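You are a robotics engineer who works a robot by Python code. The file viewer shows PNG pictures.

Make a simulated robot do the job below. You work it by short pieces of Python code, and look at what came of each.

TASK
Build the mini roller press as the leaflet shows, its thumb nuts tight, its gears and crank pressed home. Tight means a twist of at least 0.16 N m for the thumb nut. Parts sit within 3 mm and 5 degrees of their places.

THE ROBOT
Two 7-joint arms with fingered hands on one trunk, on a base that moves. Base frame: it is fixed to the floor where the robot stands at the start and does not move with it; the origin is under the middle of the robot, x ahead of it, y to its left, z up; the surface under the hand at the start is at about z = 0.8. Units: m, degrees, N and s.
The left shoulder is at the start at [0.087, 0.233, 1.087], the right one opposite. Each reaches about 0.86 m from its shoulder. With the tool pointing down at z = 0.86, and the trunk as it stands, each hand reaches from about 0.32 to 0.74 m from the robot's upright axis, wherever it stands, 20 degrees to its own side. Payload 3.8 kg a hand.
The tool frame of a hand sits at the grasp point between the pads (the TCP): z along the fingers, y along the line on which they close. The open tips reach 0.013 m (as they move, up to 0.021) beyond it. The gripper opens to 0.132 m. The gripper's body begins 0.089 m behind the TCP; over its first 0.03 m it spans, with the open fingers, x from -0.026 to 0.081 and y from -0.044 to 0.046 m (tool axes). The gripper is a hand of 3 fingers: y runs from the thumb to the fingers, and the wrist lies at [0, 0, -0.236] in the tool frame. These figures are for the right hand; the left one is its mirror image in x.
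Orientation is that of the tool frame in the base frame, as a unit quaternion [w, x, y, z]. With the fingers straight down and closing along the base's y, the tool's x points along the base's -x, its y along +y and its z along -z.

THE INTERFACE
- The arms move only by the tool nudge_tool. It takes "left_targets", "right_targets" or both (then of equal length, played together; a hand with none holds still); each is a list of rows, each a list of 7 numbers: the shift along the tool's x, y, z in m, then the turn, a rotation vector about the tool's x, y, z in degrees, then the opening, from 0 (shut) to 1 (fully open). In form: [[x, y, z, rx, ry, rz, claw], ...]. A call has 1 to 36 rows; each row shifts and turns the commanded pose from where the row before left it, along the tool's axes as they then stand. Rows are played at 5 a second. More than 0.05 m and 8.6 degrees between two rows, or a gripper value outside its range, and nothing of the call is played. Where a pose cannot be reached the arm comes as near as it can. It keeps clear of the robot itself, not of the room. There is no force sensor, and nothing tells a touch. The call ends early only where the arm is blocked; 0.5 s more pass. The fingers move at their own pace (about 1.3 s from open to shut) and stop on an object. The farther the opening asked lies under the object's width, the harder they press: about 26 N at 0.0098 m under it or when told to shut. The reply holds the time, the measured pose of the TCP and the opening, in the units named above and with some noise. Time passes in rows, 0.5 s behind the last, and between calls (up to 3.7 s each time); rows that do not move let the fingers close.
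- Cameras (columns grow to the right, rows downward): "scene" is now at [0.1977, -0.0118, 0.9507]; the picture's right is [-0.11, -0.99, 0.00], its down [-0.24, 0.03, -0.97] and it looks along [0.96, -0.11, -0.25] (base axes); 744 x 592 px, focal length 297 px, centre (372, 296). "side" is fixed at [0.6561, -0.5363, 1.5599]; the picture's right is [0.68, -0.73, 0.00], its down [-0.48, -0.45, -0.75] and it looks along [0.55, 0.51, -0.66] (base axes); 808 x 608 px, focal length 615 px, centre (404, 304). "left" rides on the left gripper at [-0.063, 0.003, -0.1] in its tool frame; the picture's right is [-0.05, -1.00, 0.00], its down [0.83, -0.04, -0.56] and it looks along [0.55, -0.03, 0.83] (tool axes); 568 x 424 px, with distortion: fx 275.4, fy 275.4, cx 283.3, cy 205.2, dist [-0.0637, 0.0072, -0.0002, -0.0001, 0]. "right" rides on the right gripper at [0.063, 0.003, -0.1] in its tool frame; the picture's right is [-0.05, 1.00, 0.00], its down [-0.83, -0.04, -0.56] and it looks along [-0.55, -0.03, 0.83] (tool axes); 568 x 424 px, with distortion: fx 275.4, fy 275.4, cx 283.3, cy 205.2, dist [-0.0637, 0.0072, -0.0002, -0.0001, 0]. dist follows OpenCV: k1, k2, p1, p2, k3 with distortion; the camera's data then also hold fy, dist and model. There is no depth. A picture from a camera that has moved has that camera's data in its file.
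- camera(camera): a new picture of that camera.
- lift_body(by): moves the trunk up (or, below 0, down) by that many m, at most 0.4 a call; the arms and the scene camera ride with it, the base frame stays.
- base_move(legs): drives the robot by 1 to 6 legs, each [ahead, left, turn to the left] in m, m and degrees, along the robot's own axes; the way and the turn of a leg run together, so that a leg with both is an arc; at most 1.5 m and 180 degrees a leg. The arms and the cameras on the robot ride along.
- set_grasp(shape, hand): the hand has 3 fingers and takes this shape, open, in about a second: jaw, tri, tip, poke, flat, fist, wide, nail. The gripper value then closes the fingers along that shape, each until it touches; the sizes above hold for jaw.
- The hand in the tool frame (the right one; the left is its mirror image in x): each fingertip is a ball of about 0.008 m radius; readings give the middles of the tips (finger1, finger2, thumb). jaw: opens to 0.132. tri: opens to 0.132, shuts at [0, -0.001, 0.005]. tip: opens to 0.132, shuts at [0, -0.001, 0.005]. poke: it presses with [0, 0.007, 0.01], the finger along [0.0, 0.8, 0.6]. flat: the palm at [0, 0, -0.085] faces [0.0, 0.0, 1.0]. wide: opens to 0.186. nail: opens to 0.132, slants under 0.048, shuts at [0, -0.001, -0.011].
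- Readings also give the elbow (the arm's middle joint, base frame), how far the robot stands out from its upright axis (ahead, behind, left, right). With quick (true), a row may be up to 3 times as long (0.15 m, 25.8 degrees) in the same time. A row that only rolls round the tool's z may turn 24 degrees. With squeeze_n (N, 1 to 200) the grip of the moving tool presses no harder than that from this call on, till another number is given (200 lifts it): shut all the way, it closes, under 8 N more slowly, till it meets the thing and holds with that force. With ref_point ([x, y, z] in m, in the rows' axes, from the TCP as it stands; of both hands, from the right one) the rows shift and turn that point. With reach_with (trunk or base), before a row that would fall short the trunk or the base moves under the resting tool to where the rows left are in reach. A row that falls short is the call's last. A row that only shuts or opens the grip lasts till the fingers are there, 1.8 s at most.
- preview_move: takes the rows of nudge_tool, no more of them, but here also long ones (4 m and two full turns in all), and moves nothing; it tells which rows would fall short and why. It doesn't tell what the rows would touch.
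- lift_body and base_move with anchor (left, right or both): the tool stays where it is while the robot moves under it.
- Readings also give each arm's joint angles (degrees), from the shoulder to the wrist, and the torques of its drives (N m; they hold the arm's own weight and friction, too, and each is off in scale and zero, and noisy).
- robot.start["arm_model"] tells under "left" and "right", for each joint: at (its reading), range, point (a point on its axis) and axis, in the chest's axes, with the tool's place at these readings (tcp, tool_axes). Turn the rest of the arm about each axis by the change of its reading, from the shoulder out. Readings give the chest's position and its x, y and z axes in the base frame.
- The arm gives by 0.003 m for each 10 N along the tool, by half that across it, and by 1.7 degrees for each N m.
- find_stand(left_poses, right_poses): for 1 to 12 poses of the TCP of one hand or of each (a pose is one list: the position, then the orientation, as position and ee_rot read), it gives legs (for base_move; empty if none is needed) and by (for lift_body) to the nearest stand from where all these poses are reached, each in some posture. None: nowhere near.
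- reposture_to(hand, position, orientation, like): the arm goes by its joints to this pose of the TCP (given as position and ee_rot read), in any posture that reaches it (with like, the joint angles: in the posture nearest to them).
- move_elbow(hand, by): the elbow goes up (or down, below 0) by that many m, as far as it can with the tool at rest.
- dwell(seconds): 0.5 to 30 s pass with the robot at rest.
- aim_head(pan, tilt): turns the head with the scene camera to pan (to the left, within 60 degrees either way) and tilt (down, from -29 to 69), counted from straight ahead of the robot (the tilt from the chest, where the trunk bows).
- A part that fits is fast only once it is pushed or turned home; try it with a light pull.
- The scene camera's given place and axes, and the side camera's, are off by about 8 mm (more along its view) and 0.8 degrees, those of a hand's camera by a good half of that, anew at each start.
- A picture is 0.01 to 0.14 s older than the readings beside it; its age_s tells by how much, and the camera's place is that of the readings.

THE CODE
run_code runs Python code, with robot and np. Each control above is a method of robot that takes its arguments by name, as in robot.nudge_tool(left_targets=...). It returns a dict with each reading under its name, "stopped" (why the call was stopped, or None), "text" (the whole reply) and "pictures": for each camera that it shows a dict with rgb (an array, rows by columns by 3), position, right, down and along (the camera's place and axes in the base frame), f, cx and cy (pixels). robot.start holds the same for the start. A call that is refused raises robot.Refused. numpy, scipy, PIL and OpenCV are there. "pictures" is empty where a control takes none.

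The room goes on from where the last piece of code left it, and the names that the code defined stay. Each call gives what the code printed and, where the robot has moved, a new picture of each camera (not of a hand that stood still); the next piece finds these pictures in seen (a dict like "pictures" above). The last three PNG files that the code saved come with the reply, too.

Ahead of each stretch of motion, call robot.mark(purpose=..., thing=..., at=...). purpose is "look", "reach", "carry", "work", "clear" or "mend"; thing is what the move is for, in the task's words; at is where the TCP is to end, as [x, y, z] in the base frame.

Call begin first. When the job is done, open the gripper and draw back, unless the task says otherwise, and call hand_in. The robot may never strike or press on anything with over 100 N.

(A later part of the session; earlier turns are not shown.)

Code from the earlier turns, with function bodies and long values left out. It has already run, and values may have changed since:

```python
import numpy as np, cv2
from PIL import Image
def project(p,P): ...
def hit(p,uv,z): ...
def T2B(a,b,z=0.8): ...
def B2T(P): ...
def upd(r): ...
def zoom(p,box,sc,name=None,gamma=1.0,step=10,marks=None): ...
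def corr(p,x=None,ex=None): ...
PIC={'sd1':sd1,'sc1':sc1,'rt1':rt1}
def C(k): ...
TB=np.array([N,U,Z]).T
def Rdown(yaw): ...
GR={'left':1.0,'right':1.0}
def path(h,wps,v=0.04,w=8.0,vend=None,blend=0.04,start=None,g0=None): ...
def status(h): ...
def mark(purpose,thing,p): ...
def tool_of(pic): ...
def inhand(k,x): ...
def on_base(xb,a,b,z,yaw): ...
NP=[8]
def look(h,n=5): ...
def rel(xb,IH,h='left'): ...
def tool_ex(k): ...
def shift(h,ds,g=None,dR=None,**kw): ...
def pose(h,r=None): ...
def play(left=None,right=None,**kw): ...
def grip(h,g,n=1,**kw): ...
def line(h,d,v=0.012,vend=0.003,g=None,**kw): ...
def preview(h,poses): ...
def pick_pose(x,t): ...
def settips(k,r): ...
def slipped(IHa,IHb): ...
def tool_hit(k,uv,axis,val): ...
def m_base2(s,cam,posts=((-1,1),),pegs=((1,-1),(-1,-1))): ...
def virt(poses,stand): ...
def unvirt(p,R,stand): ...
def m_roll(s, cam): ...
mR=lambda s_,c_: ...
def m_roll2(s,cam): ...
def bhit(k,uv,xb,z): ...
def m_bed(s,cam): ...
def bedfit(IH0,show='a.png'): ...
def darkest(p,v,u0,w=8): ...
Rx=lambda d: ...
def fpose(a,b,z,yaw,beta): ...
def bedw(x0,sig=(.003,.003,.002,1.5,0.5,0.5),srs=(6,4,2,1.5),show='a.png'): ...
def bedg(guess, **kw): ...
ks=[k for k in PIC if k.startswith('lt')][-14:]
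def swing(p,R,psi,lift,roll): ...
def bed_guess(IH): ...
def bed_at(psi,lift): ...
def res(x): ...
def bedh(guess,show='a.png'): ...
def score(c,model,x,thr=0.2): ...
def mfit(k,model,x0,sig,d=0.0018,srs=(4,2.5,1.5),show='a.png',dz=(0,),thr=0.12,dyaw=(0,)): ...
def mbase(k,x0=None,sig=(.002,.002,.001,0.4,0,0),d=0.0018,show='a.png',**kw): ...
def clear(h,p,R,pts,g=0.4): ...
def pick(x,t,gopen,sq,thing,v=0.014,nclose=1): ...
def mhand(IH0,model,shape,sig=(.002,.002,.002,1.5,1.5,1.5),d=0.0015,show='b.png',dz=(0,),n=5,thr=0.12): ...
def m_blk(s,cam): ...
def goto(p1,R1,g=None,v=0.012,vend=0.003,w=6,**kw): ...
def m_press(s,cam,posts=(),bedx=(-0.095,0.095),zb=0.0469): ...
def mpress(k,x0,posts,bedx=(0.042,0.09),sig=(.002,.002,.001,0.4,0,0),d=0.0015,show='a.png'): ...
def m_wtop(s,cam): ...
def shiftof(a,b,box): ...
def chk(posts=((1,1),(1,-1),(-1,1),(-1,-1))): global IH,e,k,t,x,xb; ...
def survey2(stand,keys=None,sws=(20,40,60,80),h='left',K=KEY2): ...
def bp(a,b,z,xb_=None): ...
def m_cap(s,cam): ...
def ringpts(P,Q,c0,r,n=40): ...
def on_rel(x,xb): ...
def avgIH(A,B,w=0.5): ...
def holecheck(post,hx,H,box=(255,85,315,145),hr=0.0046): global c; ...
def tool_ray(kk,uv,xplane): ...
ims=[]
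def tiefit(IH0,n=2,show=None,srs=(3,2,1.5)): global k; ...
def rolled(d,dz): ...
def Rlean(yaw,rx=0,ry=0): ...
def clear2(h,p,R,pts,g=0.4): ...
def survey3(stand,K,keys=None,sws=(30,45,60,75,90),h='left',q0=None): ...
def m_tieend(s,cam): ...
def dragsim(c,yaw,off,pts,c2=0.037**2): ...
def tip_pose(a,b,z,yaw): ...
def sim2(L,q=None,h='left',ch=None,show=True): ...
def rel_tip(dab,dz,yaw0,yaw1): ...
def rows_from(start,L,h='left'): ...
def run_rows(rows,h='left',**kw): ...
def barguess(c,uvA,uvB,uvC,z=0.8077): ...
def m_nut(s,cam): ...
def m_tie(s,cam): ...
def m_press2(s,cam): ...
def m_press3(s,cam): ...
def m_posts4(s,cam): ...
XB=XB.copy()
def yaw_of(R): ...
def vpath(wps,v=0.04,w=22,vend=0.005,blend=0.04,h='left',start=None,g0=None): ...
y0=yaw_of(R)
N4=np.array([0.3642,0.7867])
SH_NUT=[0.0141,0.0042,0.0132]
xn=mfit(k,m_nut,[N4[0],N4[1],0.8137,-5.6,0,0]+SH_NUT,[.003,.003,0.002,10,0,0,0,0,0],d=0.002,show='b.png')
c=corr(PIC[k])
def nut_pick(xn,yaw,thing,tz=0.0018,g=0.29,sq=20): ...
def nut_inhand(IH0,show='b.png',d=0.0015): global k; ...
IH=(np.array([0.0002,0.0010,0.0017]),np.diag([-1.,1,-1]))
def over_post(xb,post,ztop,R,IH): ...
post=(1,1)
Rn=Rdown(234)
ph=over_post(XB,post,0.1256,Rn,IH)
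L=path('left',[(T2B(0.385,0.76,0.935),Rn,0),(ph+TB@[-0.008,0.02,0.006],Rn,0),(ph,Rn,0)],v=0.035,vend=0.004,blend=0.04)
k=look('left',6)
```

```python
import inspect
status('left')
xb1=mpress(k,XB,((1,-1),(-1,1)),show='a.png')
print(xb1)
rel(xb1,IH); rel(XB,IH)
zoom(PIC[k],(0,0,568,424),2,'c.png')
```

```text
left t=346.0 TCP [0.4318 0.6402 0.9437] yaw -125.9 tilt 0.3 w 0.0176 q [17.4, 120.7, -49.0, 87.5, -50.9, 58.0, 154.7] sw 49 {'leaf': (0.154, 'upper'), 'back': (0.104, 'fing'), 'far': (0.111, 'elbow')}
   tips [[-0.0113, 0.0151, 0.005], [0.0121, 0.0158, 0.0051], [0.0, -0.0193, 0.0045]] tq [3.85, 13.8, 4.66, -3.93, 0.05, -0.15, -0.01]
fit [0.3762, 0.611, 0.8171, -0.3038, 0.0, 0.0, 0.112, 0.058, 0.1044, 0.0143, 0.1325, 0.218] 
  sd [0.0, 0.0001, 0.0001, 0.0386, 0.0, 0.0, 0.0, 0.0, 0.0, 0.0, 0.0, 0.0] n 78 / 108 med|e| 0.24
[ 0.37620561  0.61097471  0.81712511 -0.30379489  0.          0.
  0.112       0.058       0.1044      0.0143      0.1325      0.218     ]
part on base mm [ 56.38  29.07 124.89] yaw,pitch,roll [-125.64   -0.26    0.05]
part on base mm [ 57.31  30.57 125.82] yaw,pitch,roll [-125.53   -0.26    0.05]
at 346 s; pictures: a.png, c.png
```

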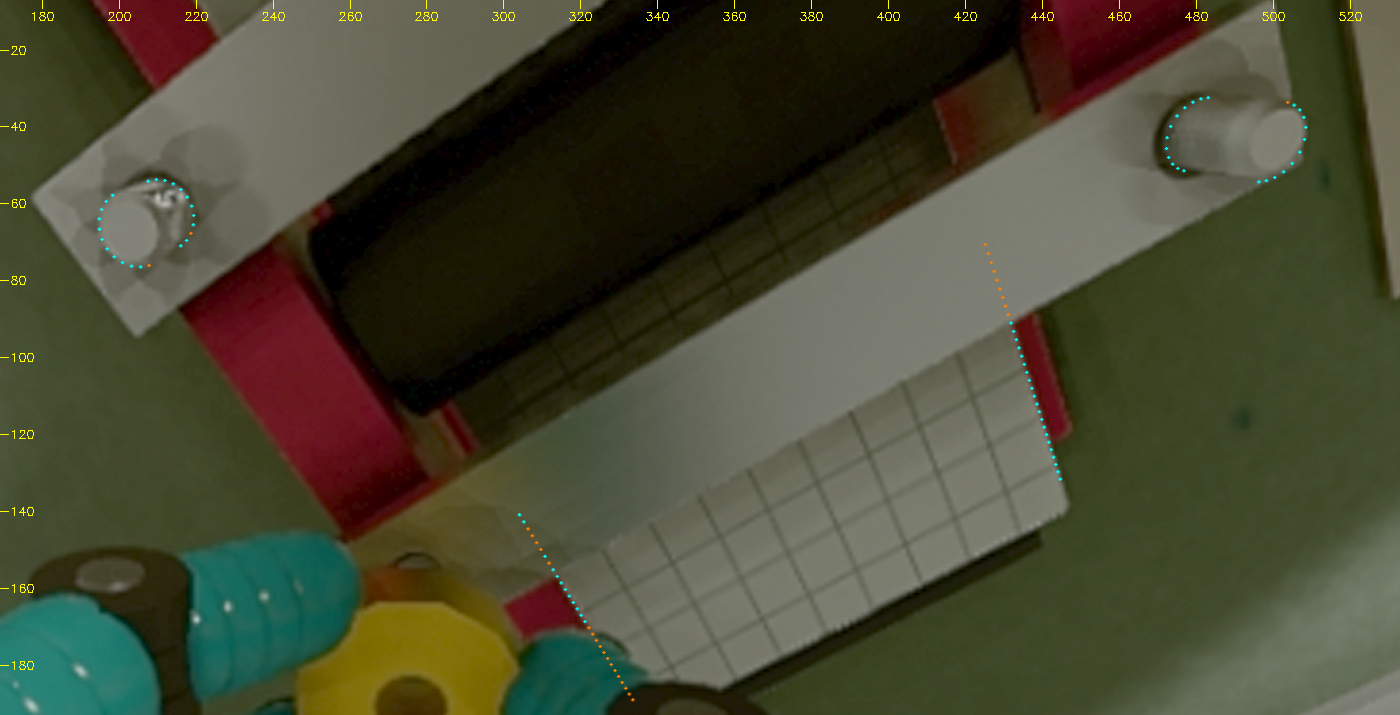

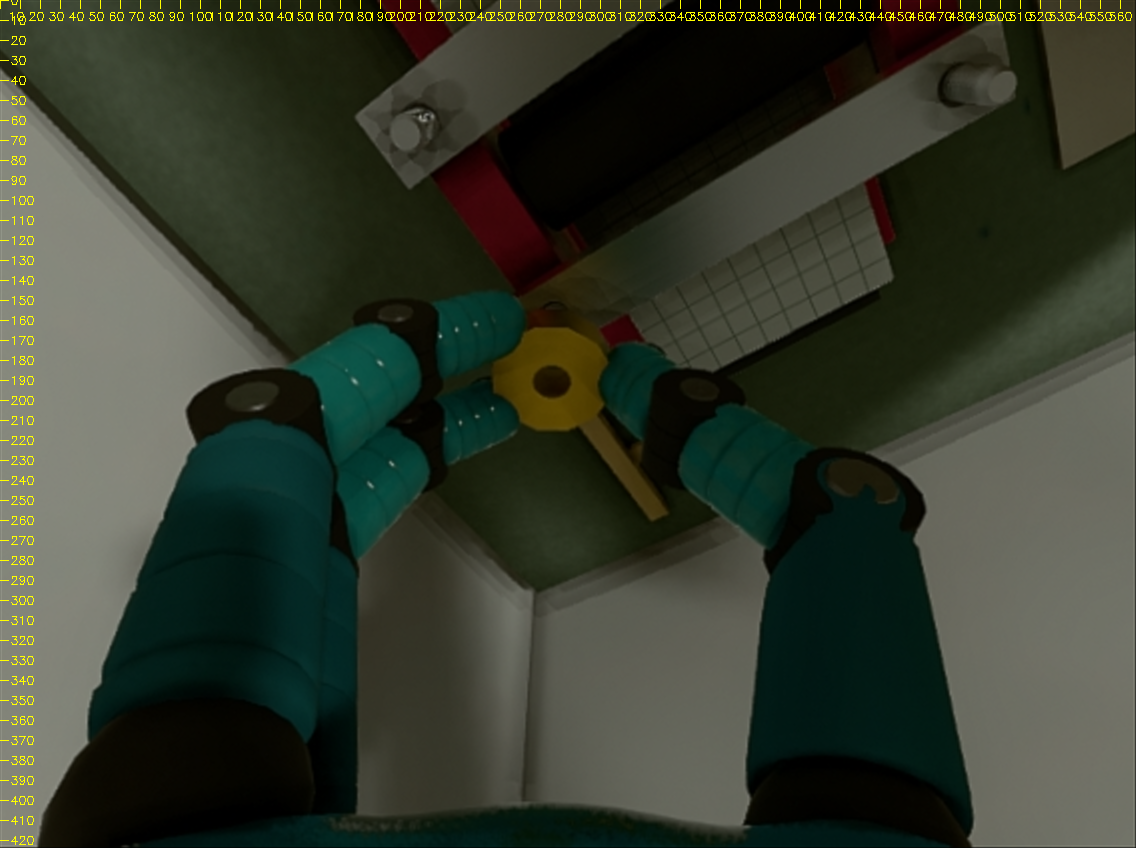

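```python
p,R=pose('left')
p1=p+TB@np.array([-0.0003,0,-0.0105])
mark('carry','thumb nut',p1)
goto(p1,R,v=0.004,vend=0.0015); status('left')
k0=k; k=look('left',5)
xb2=mpress(k,xb1,((1,-1),(-1,1)),show='a.png'); rel(xb2,IH)
print(shiftof(PIC[k0],PIC[k],(255,170,297,212)))
zoom(PIC[k],(200,120,360,260),7,'c.png',gamma=0.7)
```

```text
["left joints allow a turn about the tool's z of: [330.0, -60.0]"]
left t=347.3 TCP [0.4298 0.6399 0.9319] yaw -125.9 tilt 0.4 w 0.0176 q [16.9, 119.6, -49.1, 87.6, -51.7, 56.8, 155.1] sw 49 {'leaf': (0.152, 'upper'), 'back': (0.106, 'fing'), 'far': (0.11, 'elbow')}
   tips [[-0.0113, 0.0151, 0.005], [0.0121, 0.0158, 0.0051], [0.0, -0.0193, 0.0045]] tq [3.8, 13.88, 4.63, -3.63, 0.02, -0.12, 0.01]
   err mm [-1.7 -0.3 -1.3] deg [-0.09 -0.08 -0.03]
left t=347.3 TCP [0.4311 0.6401 0.9329] yaw -125.9 tilt 0.3 w 0.0176 q [16.9, 119.6, -49.1, 87.6, -51.7, 56.8, 155.1] sw 49 {'leaf': (0.152, 'upper'), 'back': (0.104, 'fing'), 'far': (0.11, 'elbow')}
   tips [[-0.0113, 0.0151, 0.005], [0.0121, 0.0158, 0.0051], [0.0, -0.0193, 0.0045]] tq [3.8, 13.88, 4.63, -3.63, 0.02, -0.12, 0.01]
fit [0.3754, 0.6115, 0.8167, -0.3019, 0.0, 0.0, 0.112, 0.058, 0.1044, 0.0143, 0.1325, 0.218] 
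  sd [0.0, 0.0001, 0.0001, 0.0393, 0.0, 0.0, 0.0, 0.0, 0.0, 0.0, 0.0, 0.0] n 74 / 108 med|e| 0.32
part on base mm [ 55.98  29.22 113.95] yaw,pitch,roll [-125.79   -0.3     0.1 ]
(0.99, array([-0.105, -0.083]))
at 347 s; pictures: scene, left, side, a.png, c.png
```

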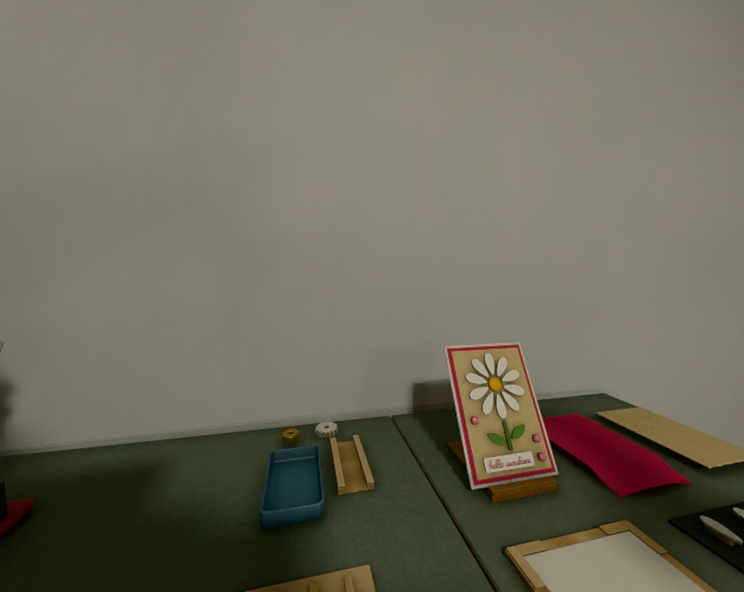

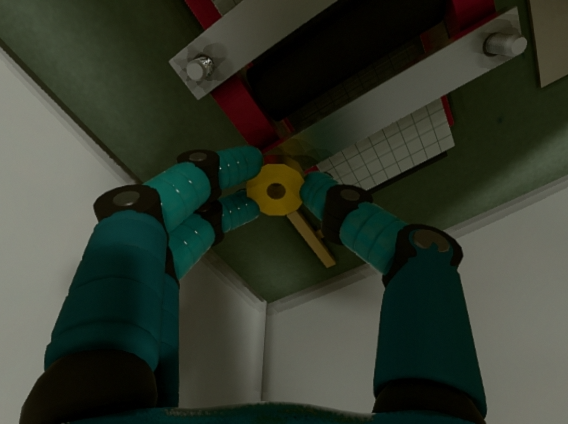

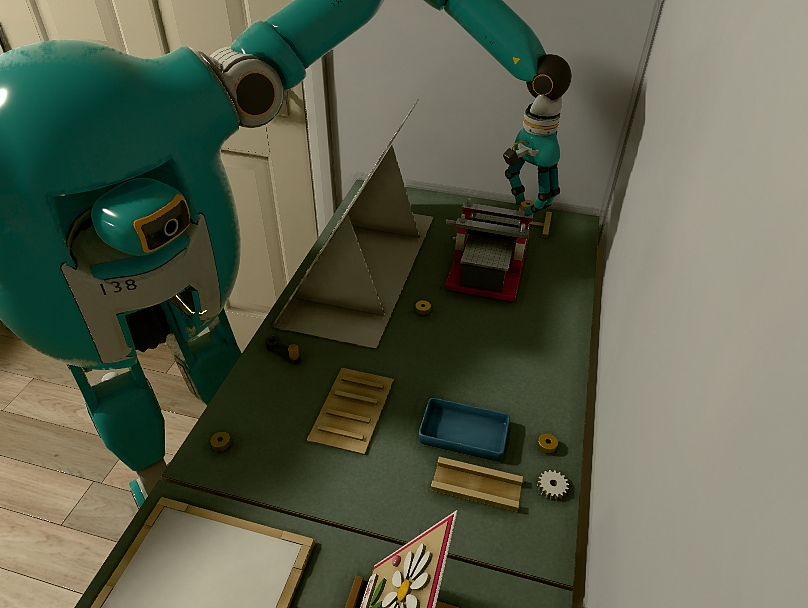

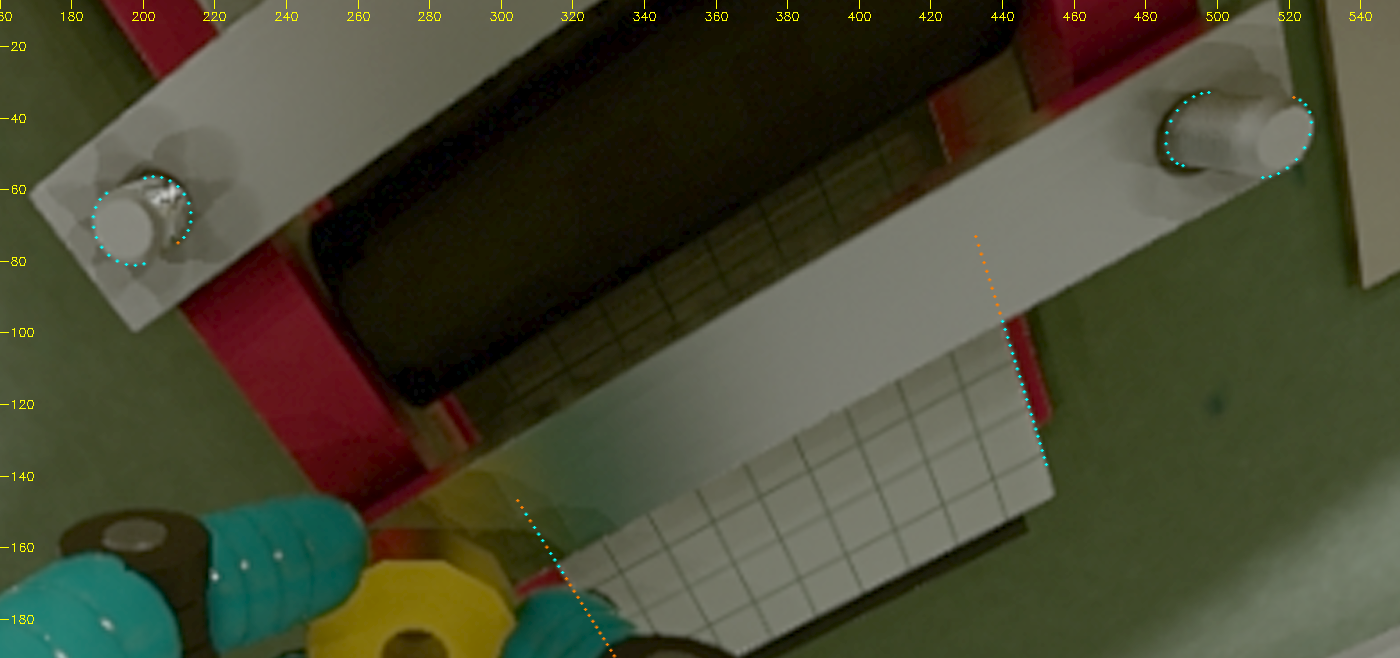

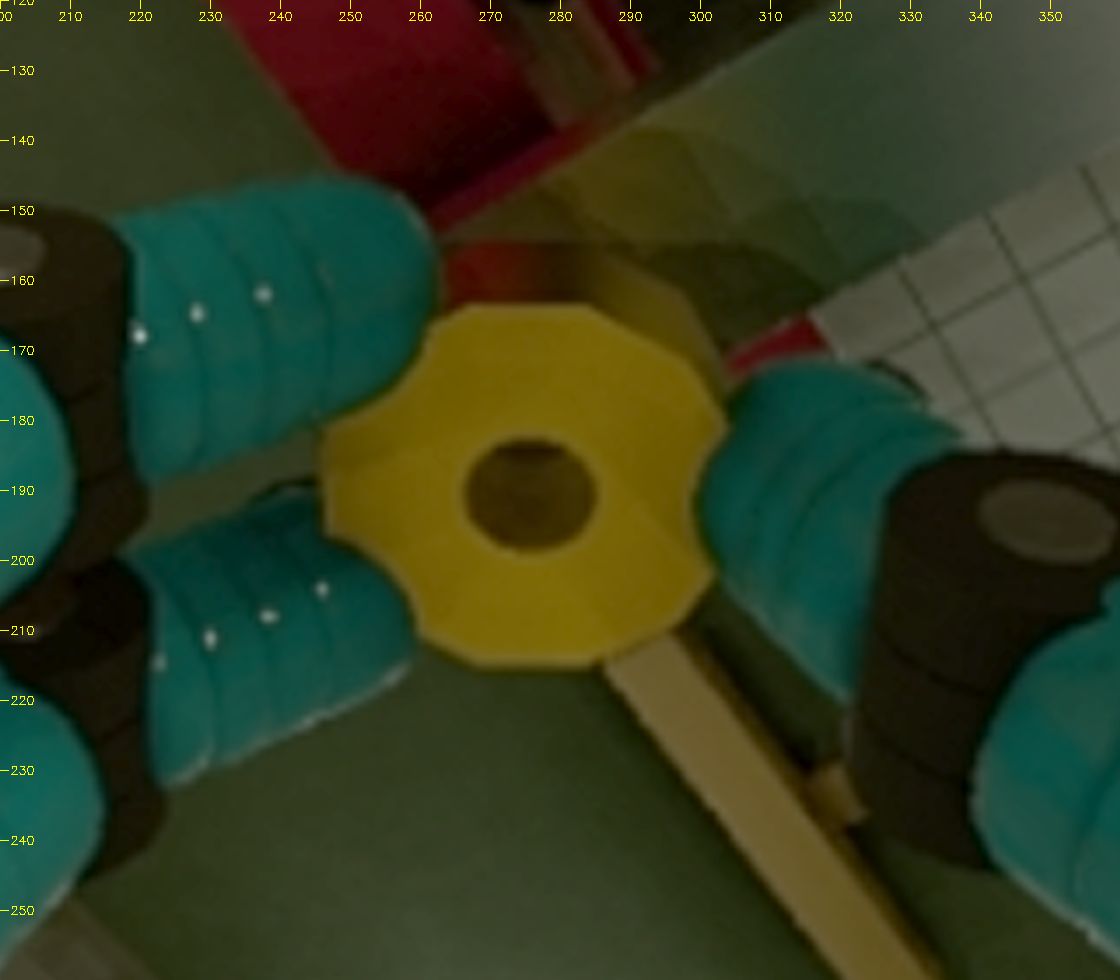

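```python
def chk(posts=((1,-1),(-1,1)),**kw):
    global k,k0,xb2
    k0=k; k=look('left',5)
    xb2=mpress(k,xb2,posts,show='a.png',**kw); t,e=rel(xb2,IH)
    print('nut shift px',shiftof(PIC[k0],PIC[k],(255,170,297,212)))
    zoom(PIC[k],(200,120,360,260),6,'c.png',gamma=0.7); return t
run_rows([[0,0,0.002,0,0,0,0]]*2)
chk()
```

```text
stopped None
left t=348.0 TCP [0.4281 0.6396 0.9282] yaw -125.9 tilt 0.4 w 0.0176 q [16.7, 119.3, -49.1, 87.5, -52.0, 56.5, 155.2] sw 49 {'leaf': (0.151, 'upper'), 'back': (0.107, 'fing'), 'far': (0.109, 'elbow')}
   tips [[-0.0113, 0.0151, 0.005], [0.0121, 0.0158, 0.0051], [0.0, -0.0193, 0.0045]] tq [3.83, 13.93, 4.7, -4.03, 0.0, -0.1, 0.01]
fit [0.3742, 0.6098, 0.8161, -0.2178, 0.0, 0.0, 0.112, 0.058, 0.1044, 0.0143, 0.1325, 0.218] 
  sd [0.0, 0.0, 0.0001, 0.0337, 0.0, 0.0, 0.0, 0.0, 0.0, 0.0, 0.0, 0.0] n 78 / 108 med|e| 0.21
part on base mm [ 55.97  29.17 110.72] yaw,pitch,roll [-125.82   -0.26    0.16]
nut shift px (0.994, array([-0.085, -0.004]))
at 349 s; pictures: scene, left, side, a.png, c.png
```

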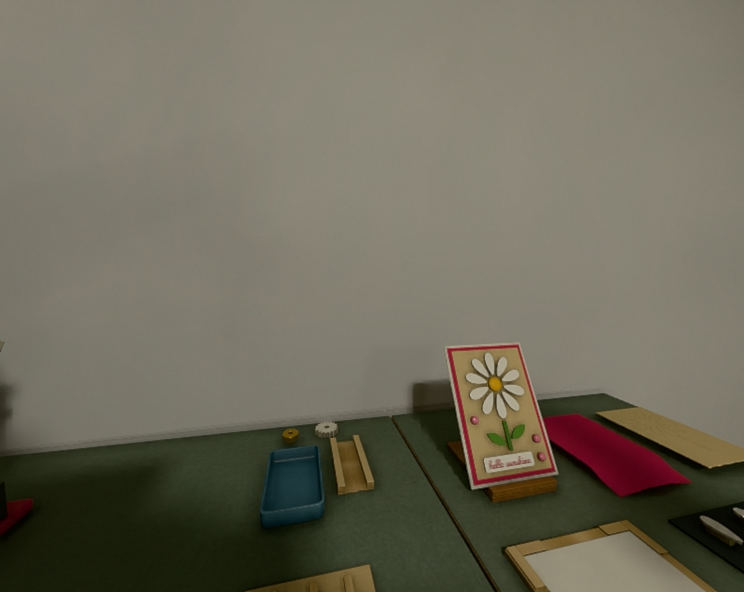

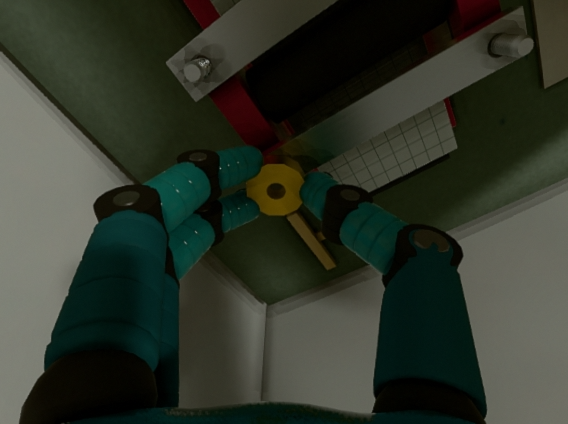

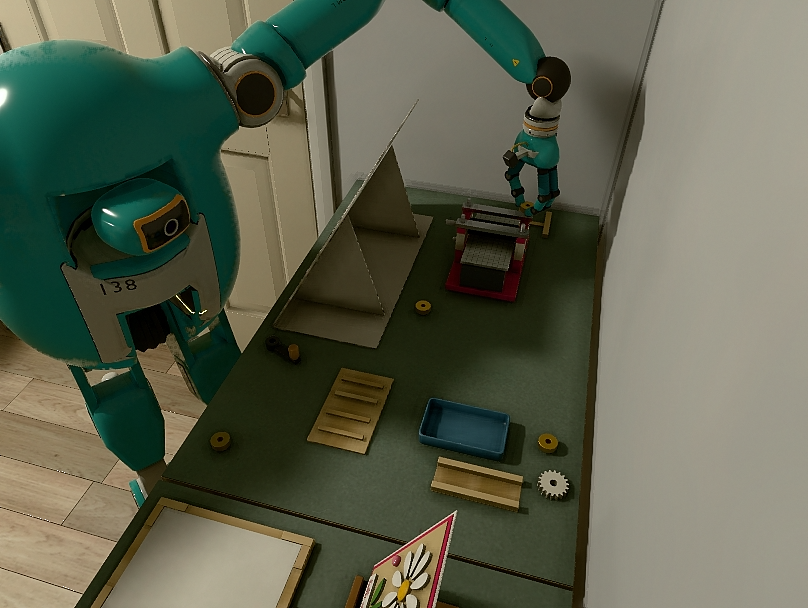

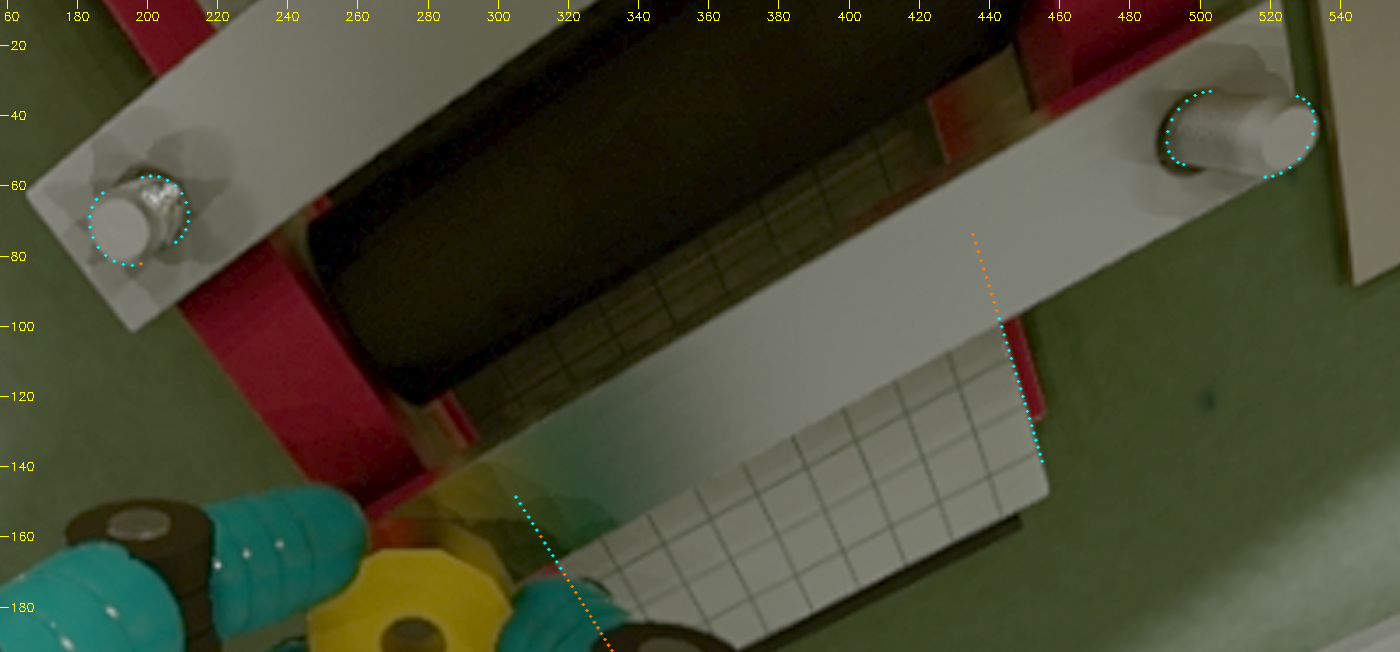

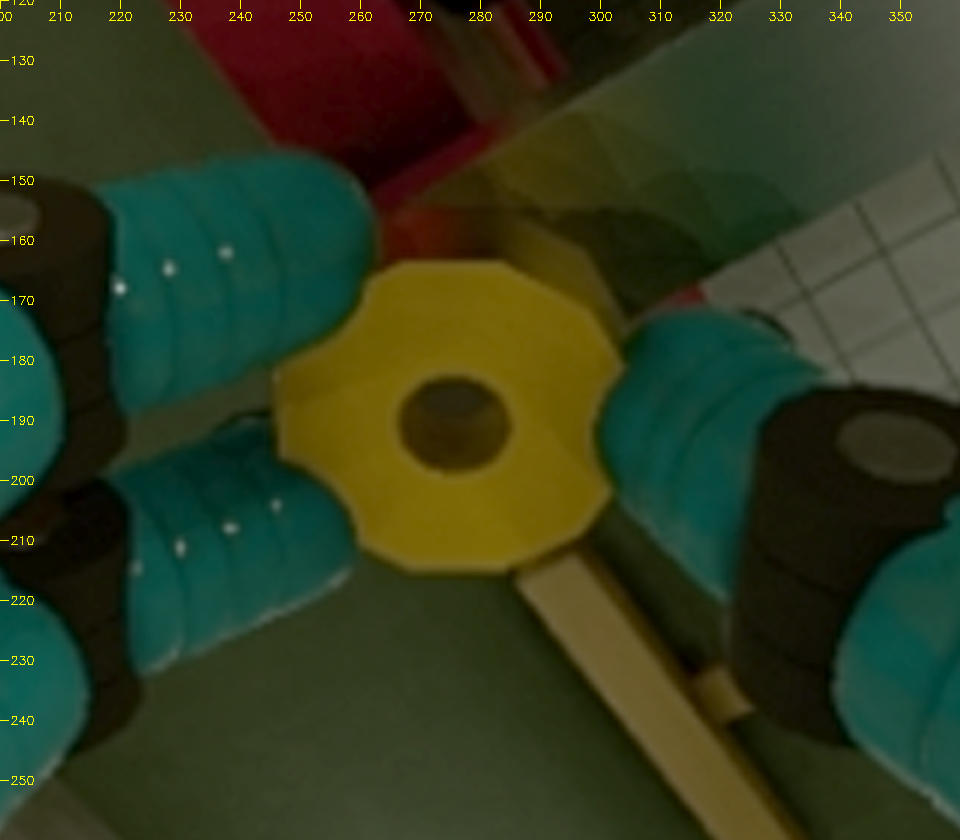

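```python
run_rows([[0,0,0.0015,0,0,0,0]]*2)
chk()
```

```text
stopped None
left t=349.2 TCP [0.429 0.64  0.927] yaw -126.1 tilt 0.3 w 0.0176 q [16.6, 119.1, -49.1, 87.6, -52.2, 56.2, 155.4] sw 49 {'leaf': (0.151, 'upper'), 'back': (0.107, 'fing'), 'far': (0.109, 'elbow')}
   tips [[-0.0113, 0.0151, 0.005], [0.0121, 0.0158, 0.0051], [0.0, -0.0193, 0.0045]] tq [3.24, 13.03, 4.34, -3.67, -0.12, -0.14, 0.03]
fit [0.375, 0.6098, 0.8155, -0.2242, 0.0, 0.0, 0.112, 0.058, 0.1044, 0.0143, 0.1325, 0.218] 
  sd [0.0, 0.0, 0.0001, 0.0324, 0.0, 0.0, 0.0, 0.0, 0.0, 0.0, 0.0, 0.0] n 75 / 108 med|e| 0.22
part on base mm [ 56.1   28.74 109.18] yaw,pitch,roll [-125.86   -0.31    0.22]
nut shift px (0.99, array([0.046, 0.25 ]))
at 349 s; pictures: scene, side, a.png, c.png
```

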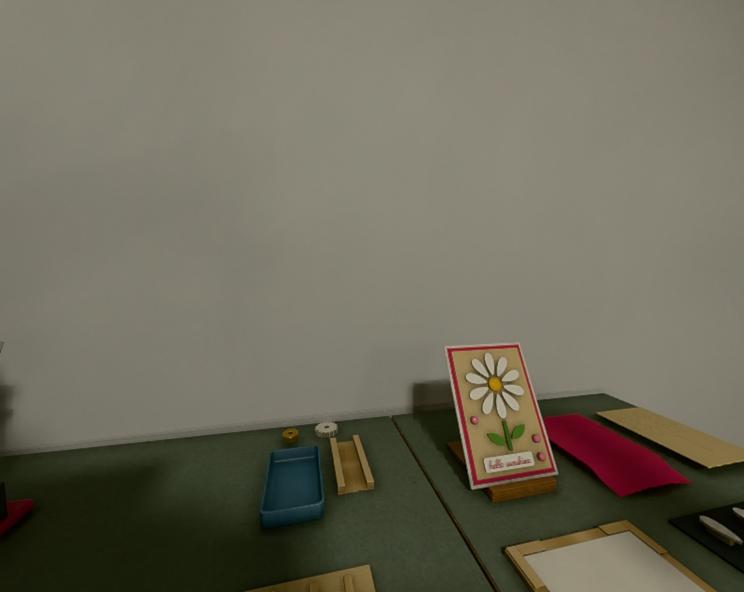

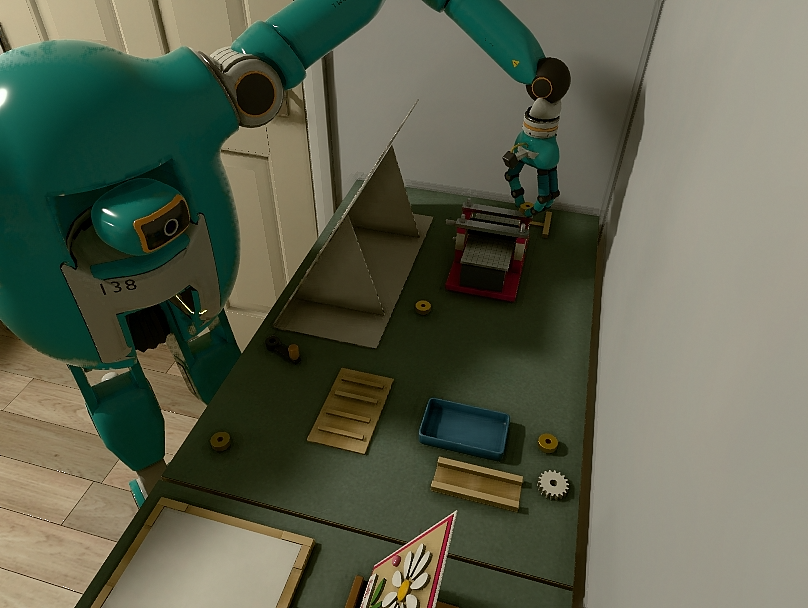

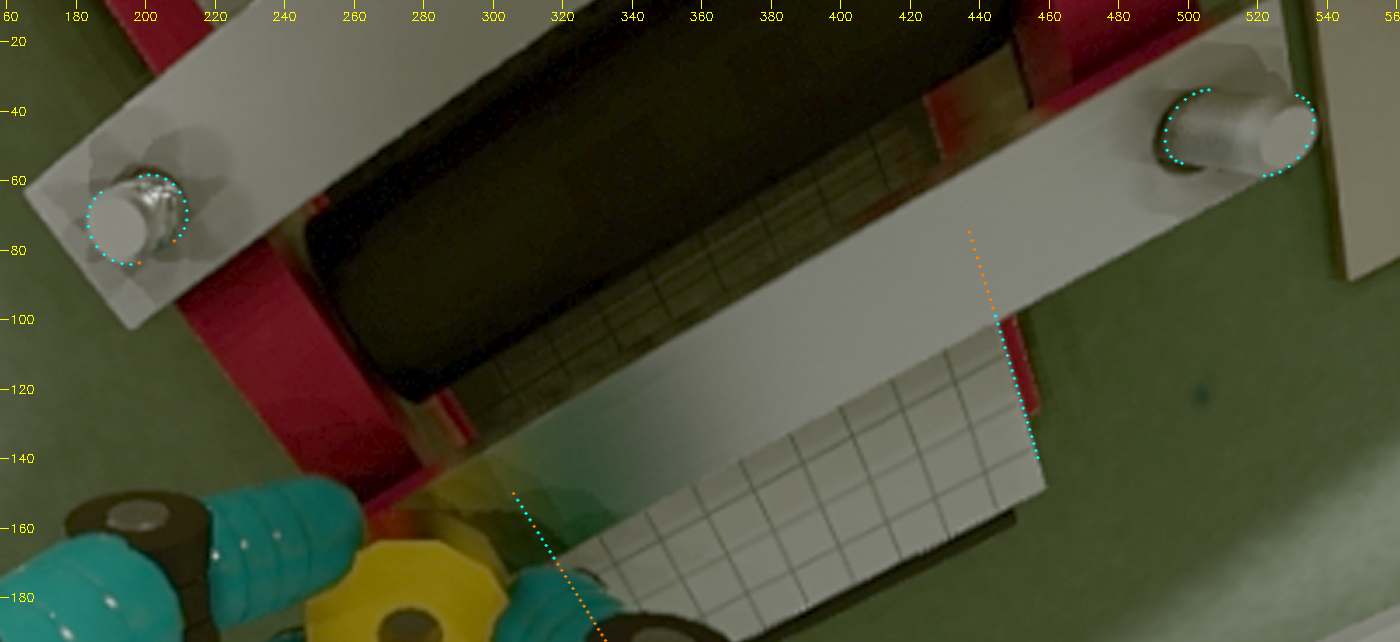

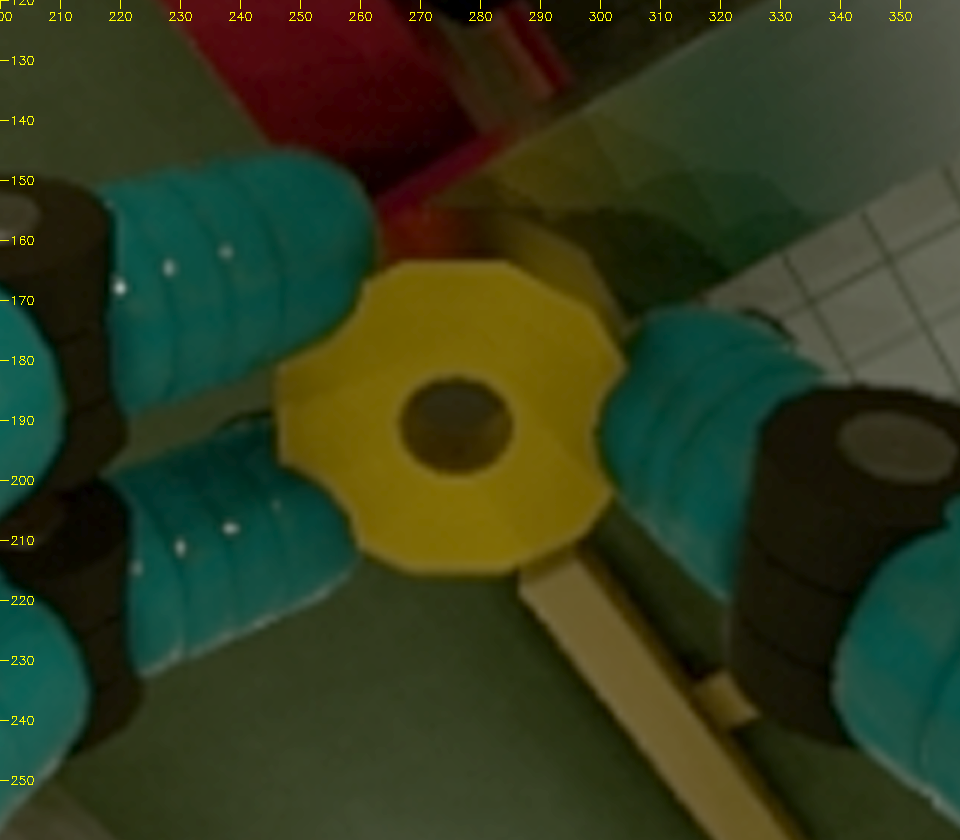

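```python
p,R=pose('left'); mark('work','thumb nut',p)
rows=[[0,0,0,0,0,a,0] for a in (12,24,24,24,24,24,12)]
try:
    r=run_rows(rows,ref_point=[0.0002,0.001,0.0])
except robot.Refused as e:
    print('refused',e)
    r=run_rows(rows,ref_point=[0.0002,0.001,0.0],quick=True)
k0=k; k=look('left',5)
print('nut shift px',shiftof(PIC[k0],PIC[k],(255,170,297,212)))
zoom(PIC[k],(0,0,568,424),2,'c.png',gamma=0.7,step=20)
```

```text
stopped None
left t=351.1 TCP [0.4314 0.6386 0.926 ] yaw 89.8 tilt 0.4 w 0.0176 q [24.7, 117.6, -54.8, 87.2, -55.0, 58.2, 12.3] sw 46 {'leaf': (0.148, 'upper'), 'back': (0.096, 'fing'), 'far': (0.105, 'elbow')}
   tips [[-0.0113, 0.0151, 0.005], [0.0128, 0.0149, 0.0043], [0.0, -0.0193, 0.0045]] tq [2.88, 13.05, 2.85, -2.27, 0.01, 0.61, -0.07]
nut shift px (0.974, array([0.674, 0.169]))
at 351 s; pictures: scene, left, side, c.png
```

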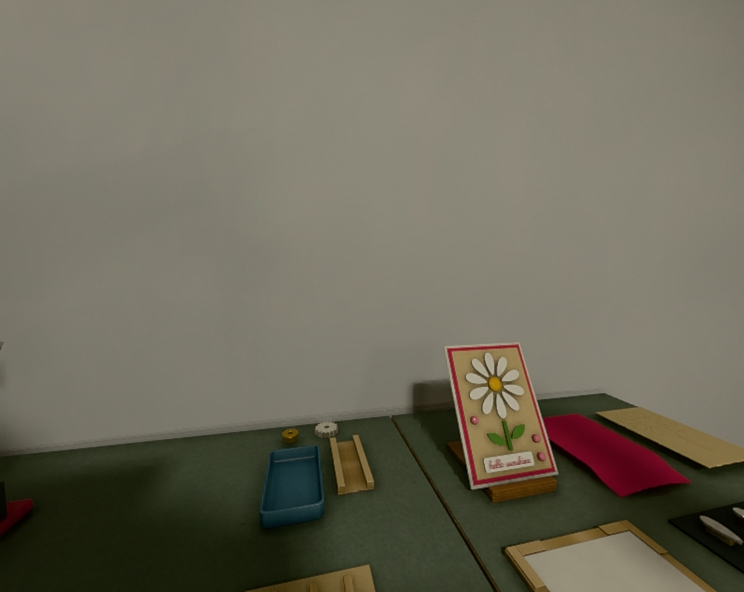

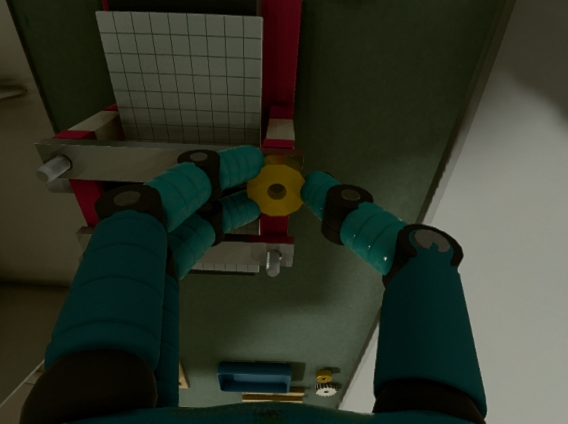

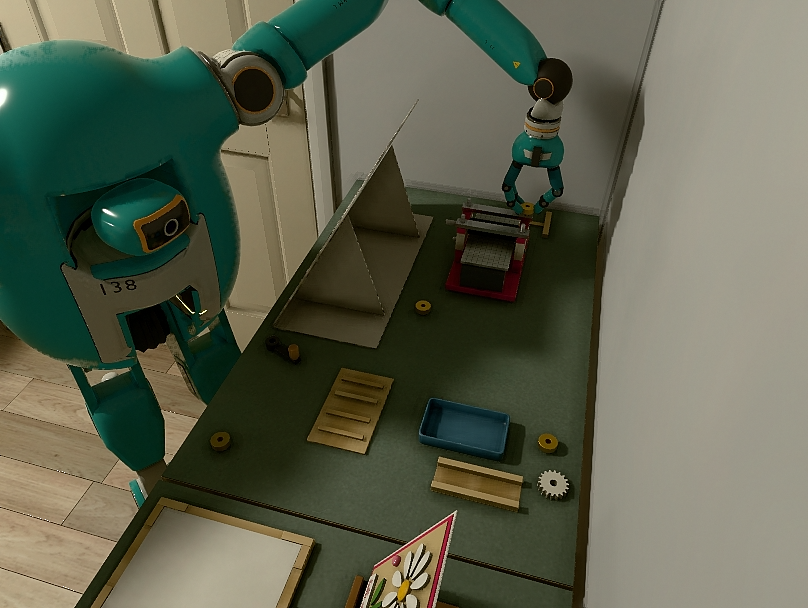

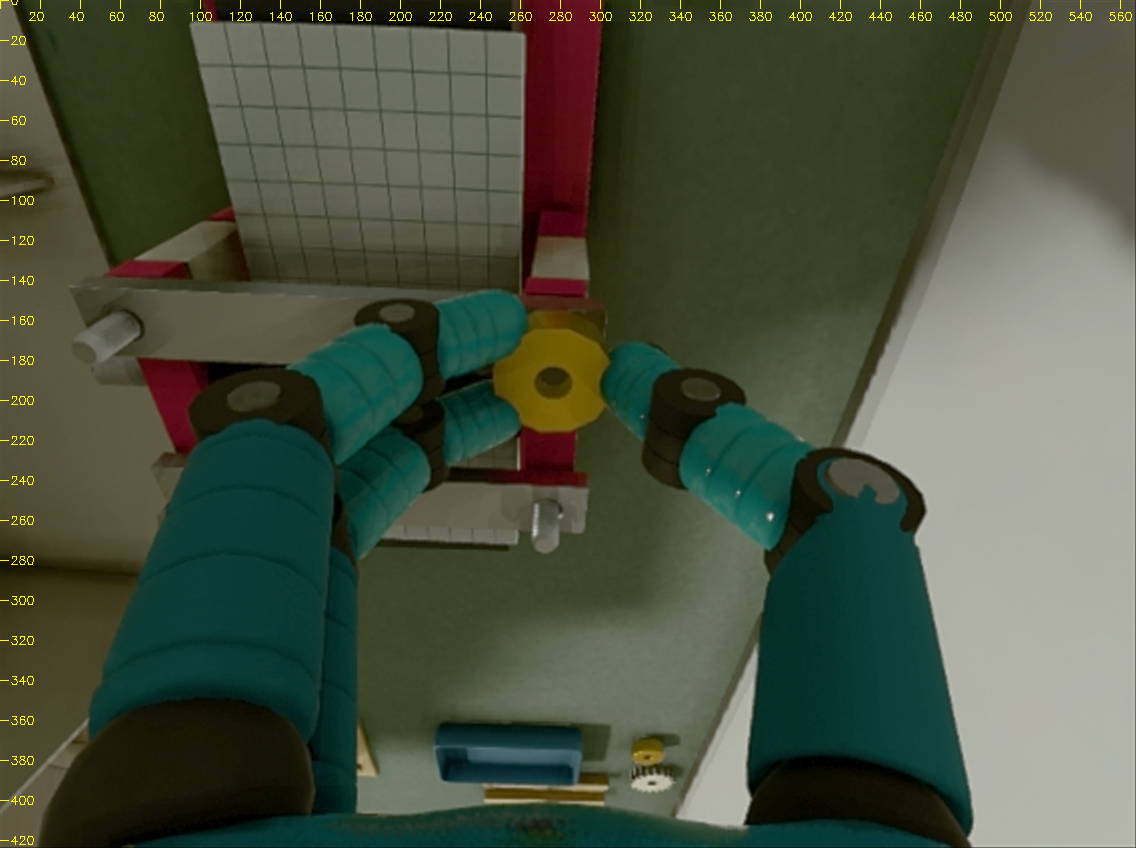

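```python
xb2=mpress(k,xb2,((1,-1),(-1,1)),bedx=(0.045,0.09),show='a.png'); t,e=rel(xb2,IH)
zoom(PIC[k],(240,150,320,230),12,'c.png',gamma=0.7)
zoom(PIC[k0],(240,150,320,230),12,'b.png',gamma=0.7)
IHn=inhand(k,mfit(k,m_nut,np.r_[bed_guess(IH),SH_NUT],[.002,.002,0.002,8,2,2,0,0,0],d=0.001,dyaw=(0,),show=None))
IHo=inhand(k0,mfit(k0,m_nut,np.r_[bed_guess(IH),SH_NUT],[.002,.002,0.002,8,2,2,0,0,0],d=0.001,dyaw=(0,),show=None)) if False else None
```

```text
fit [0.3761, 0.6091, 0.8179, -0.0108, 0.0, 0.0, 0.112, 0.058, 0.1044, 0.0143, 0.1325, 0.218] 
  sd [0.0001, 0.0001, 0.0001, 0.0648, 0.0, 0.0, 0.0, 0.0, 0.0, 0.0, 0.0, 0.0] n 107 / 108 med|e| 0.19
part on base mm [ 55.06  28.5  107.32] yaw,pitch,roll [89.69  0.3   0.3 ]
fit [0.4314, 0.6373, 0.9252, 93.5599, -0.1976, 0.666, 0.0141, 0.0042, 0.0132] 
  sd [0.0001, 0.0004, 0.0007, 1.3008, 0.7994, 0.8308, 0.0, 0.0, 0.0] n 43 / 68 med|e| 0.08
in hand t [0.5 0.7 1.7] rot [-0.36 -0.47 -3.89]
at 351 s; pictures: a.png, c.png, b.png
```

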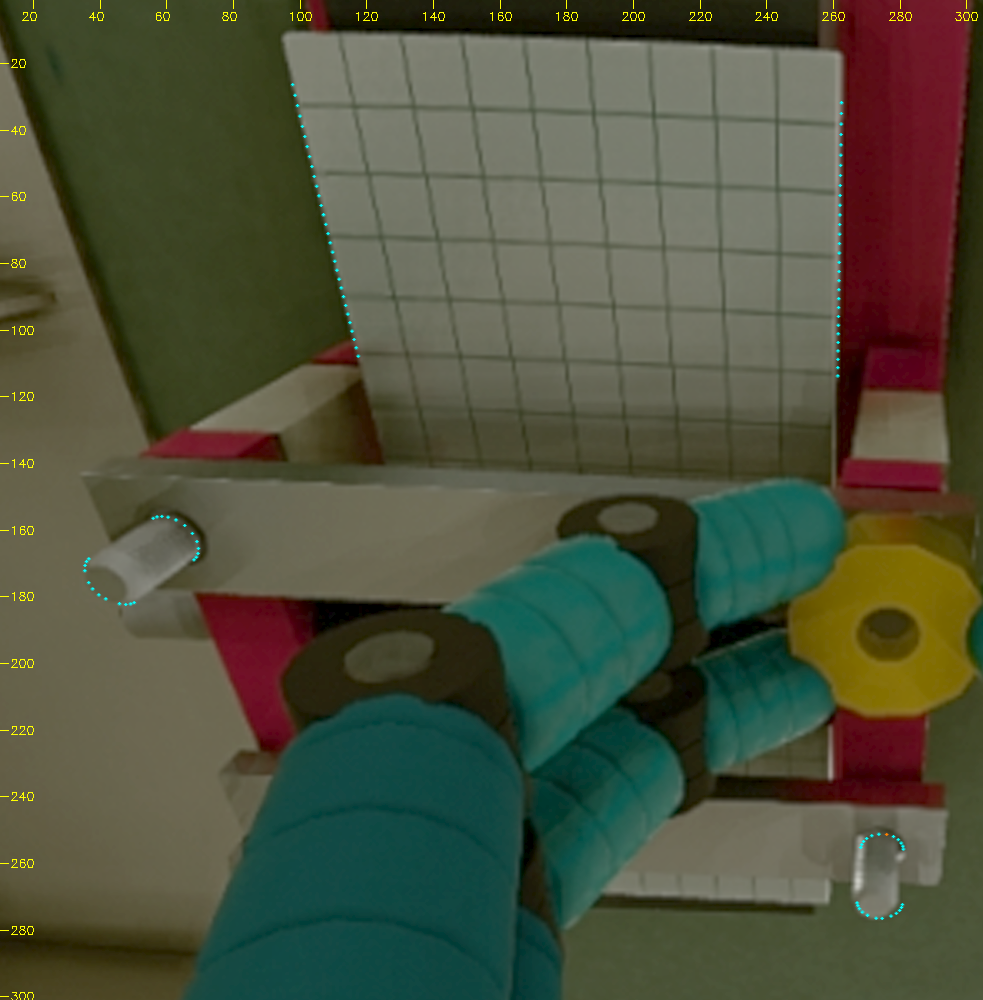

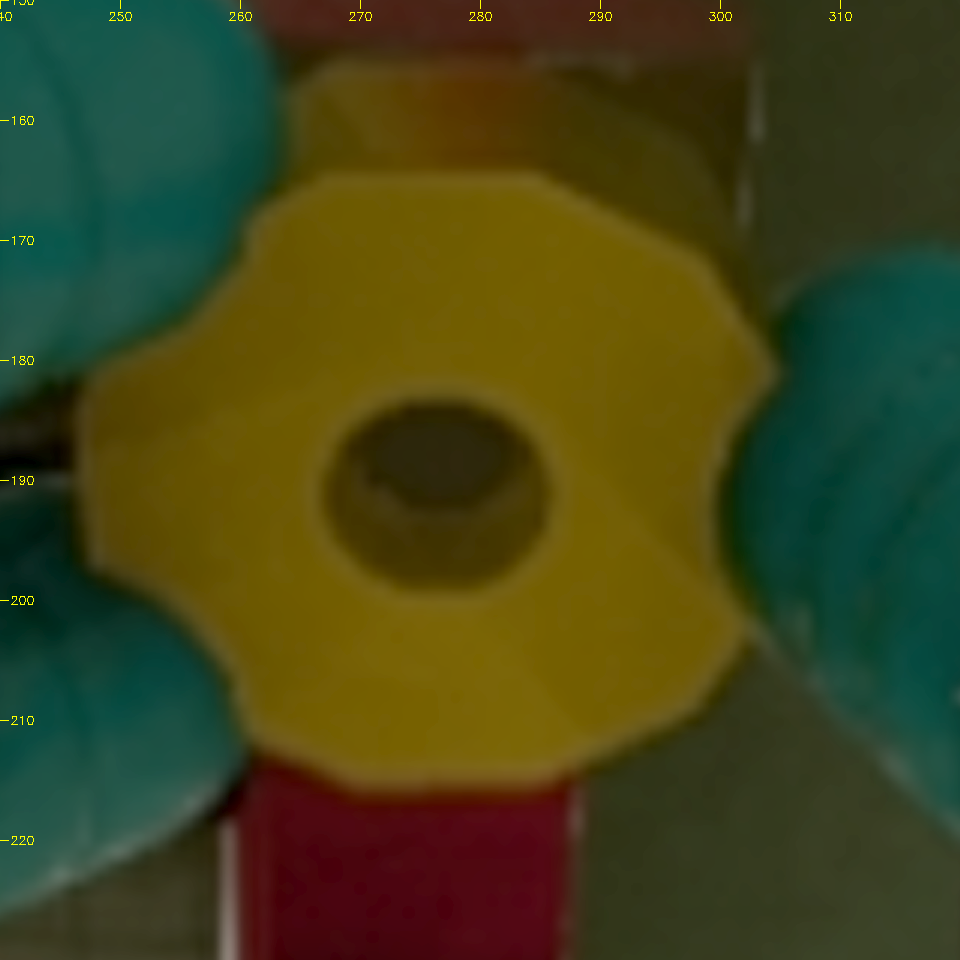

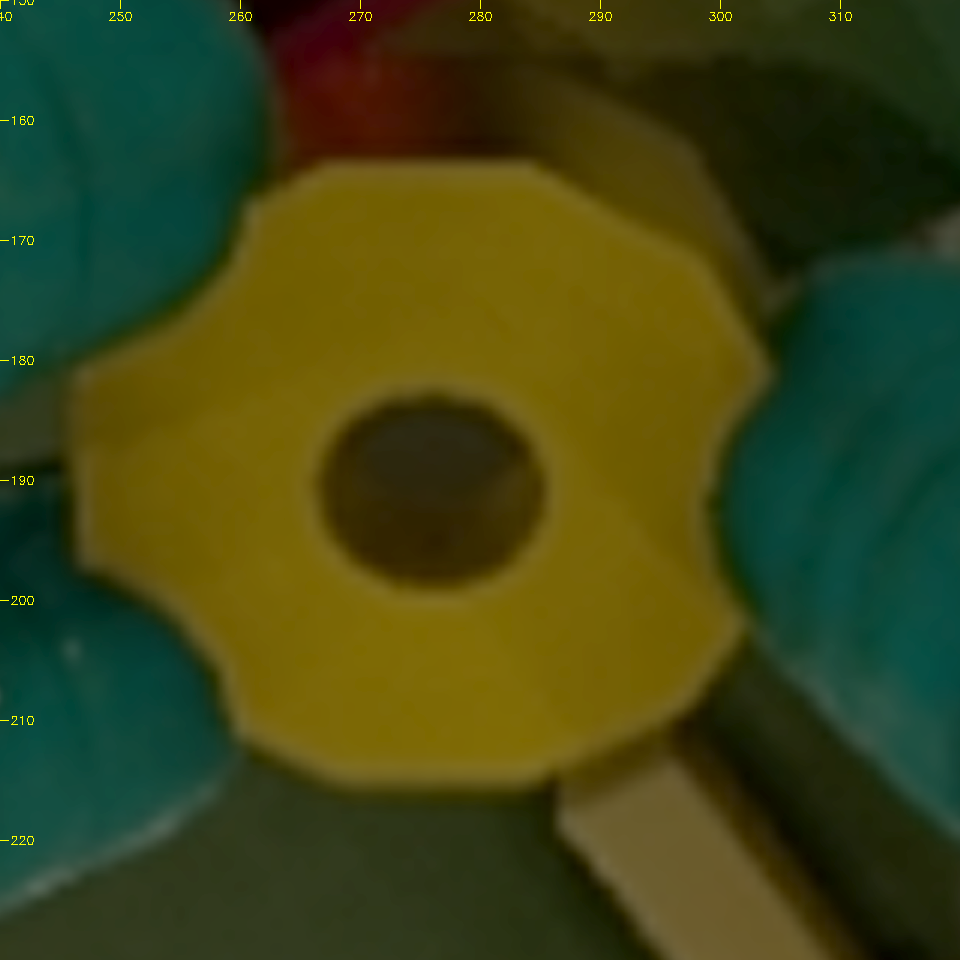

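```python
def prof(kk,x0=274,x1=280,y0=178,y1=204):
    im=PIC[kk]['rgb'].astype(float)[y0:y1,x0:x1].mean(1)
    return im
import matplotlib
ks=[f'lt{i}' for i in range(NP[0]-4,NP[0]+1)]
print(ks)
for kk in ks:
    im=prof(kk); print(kk,' R',im[:,0].round().astype(int)); print(kk,' B',im[:,2].round().astype(int))
ims=[zoom(PIC[kk],(262,178,292,204),12,None,gamma=0.5,step=5) for kk in ks[1:]]
Image.fromarray(np.hstack(ims)).save('c.png')
p,R=tool_of(PIC[k])
for d in (-3,0,2,3,4,5,6):
    print(d,[project(PIC[k] if 'corrd' in PIC[k] else corr(PIC[k]),p+R@(IH[0]+[sx*0.00275,0,d/1000])).round(1) for sx in(1,-1)])
```

```text
Traceback (most recent call last):
  File "code232", line 4, in <module>
    import matplotlib
ModuleNotFoundError: No module named 'matplotlib'
at 351 s; pictures: none, as the robot has not moved
```

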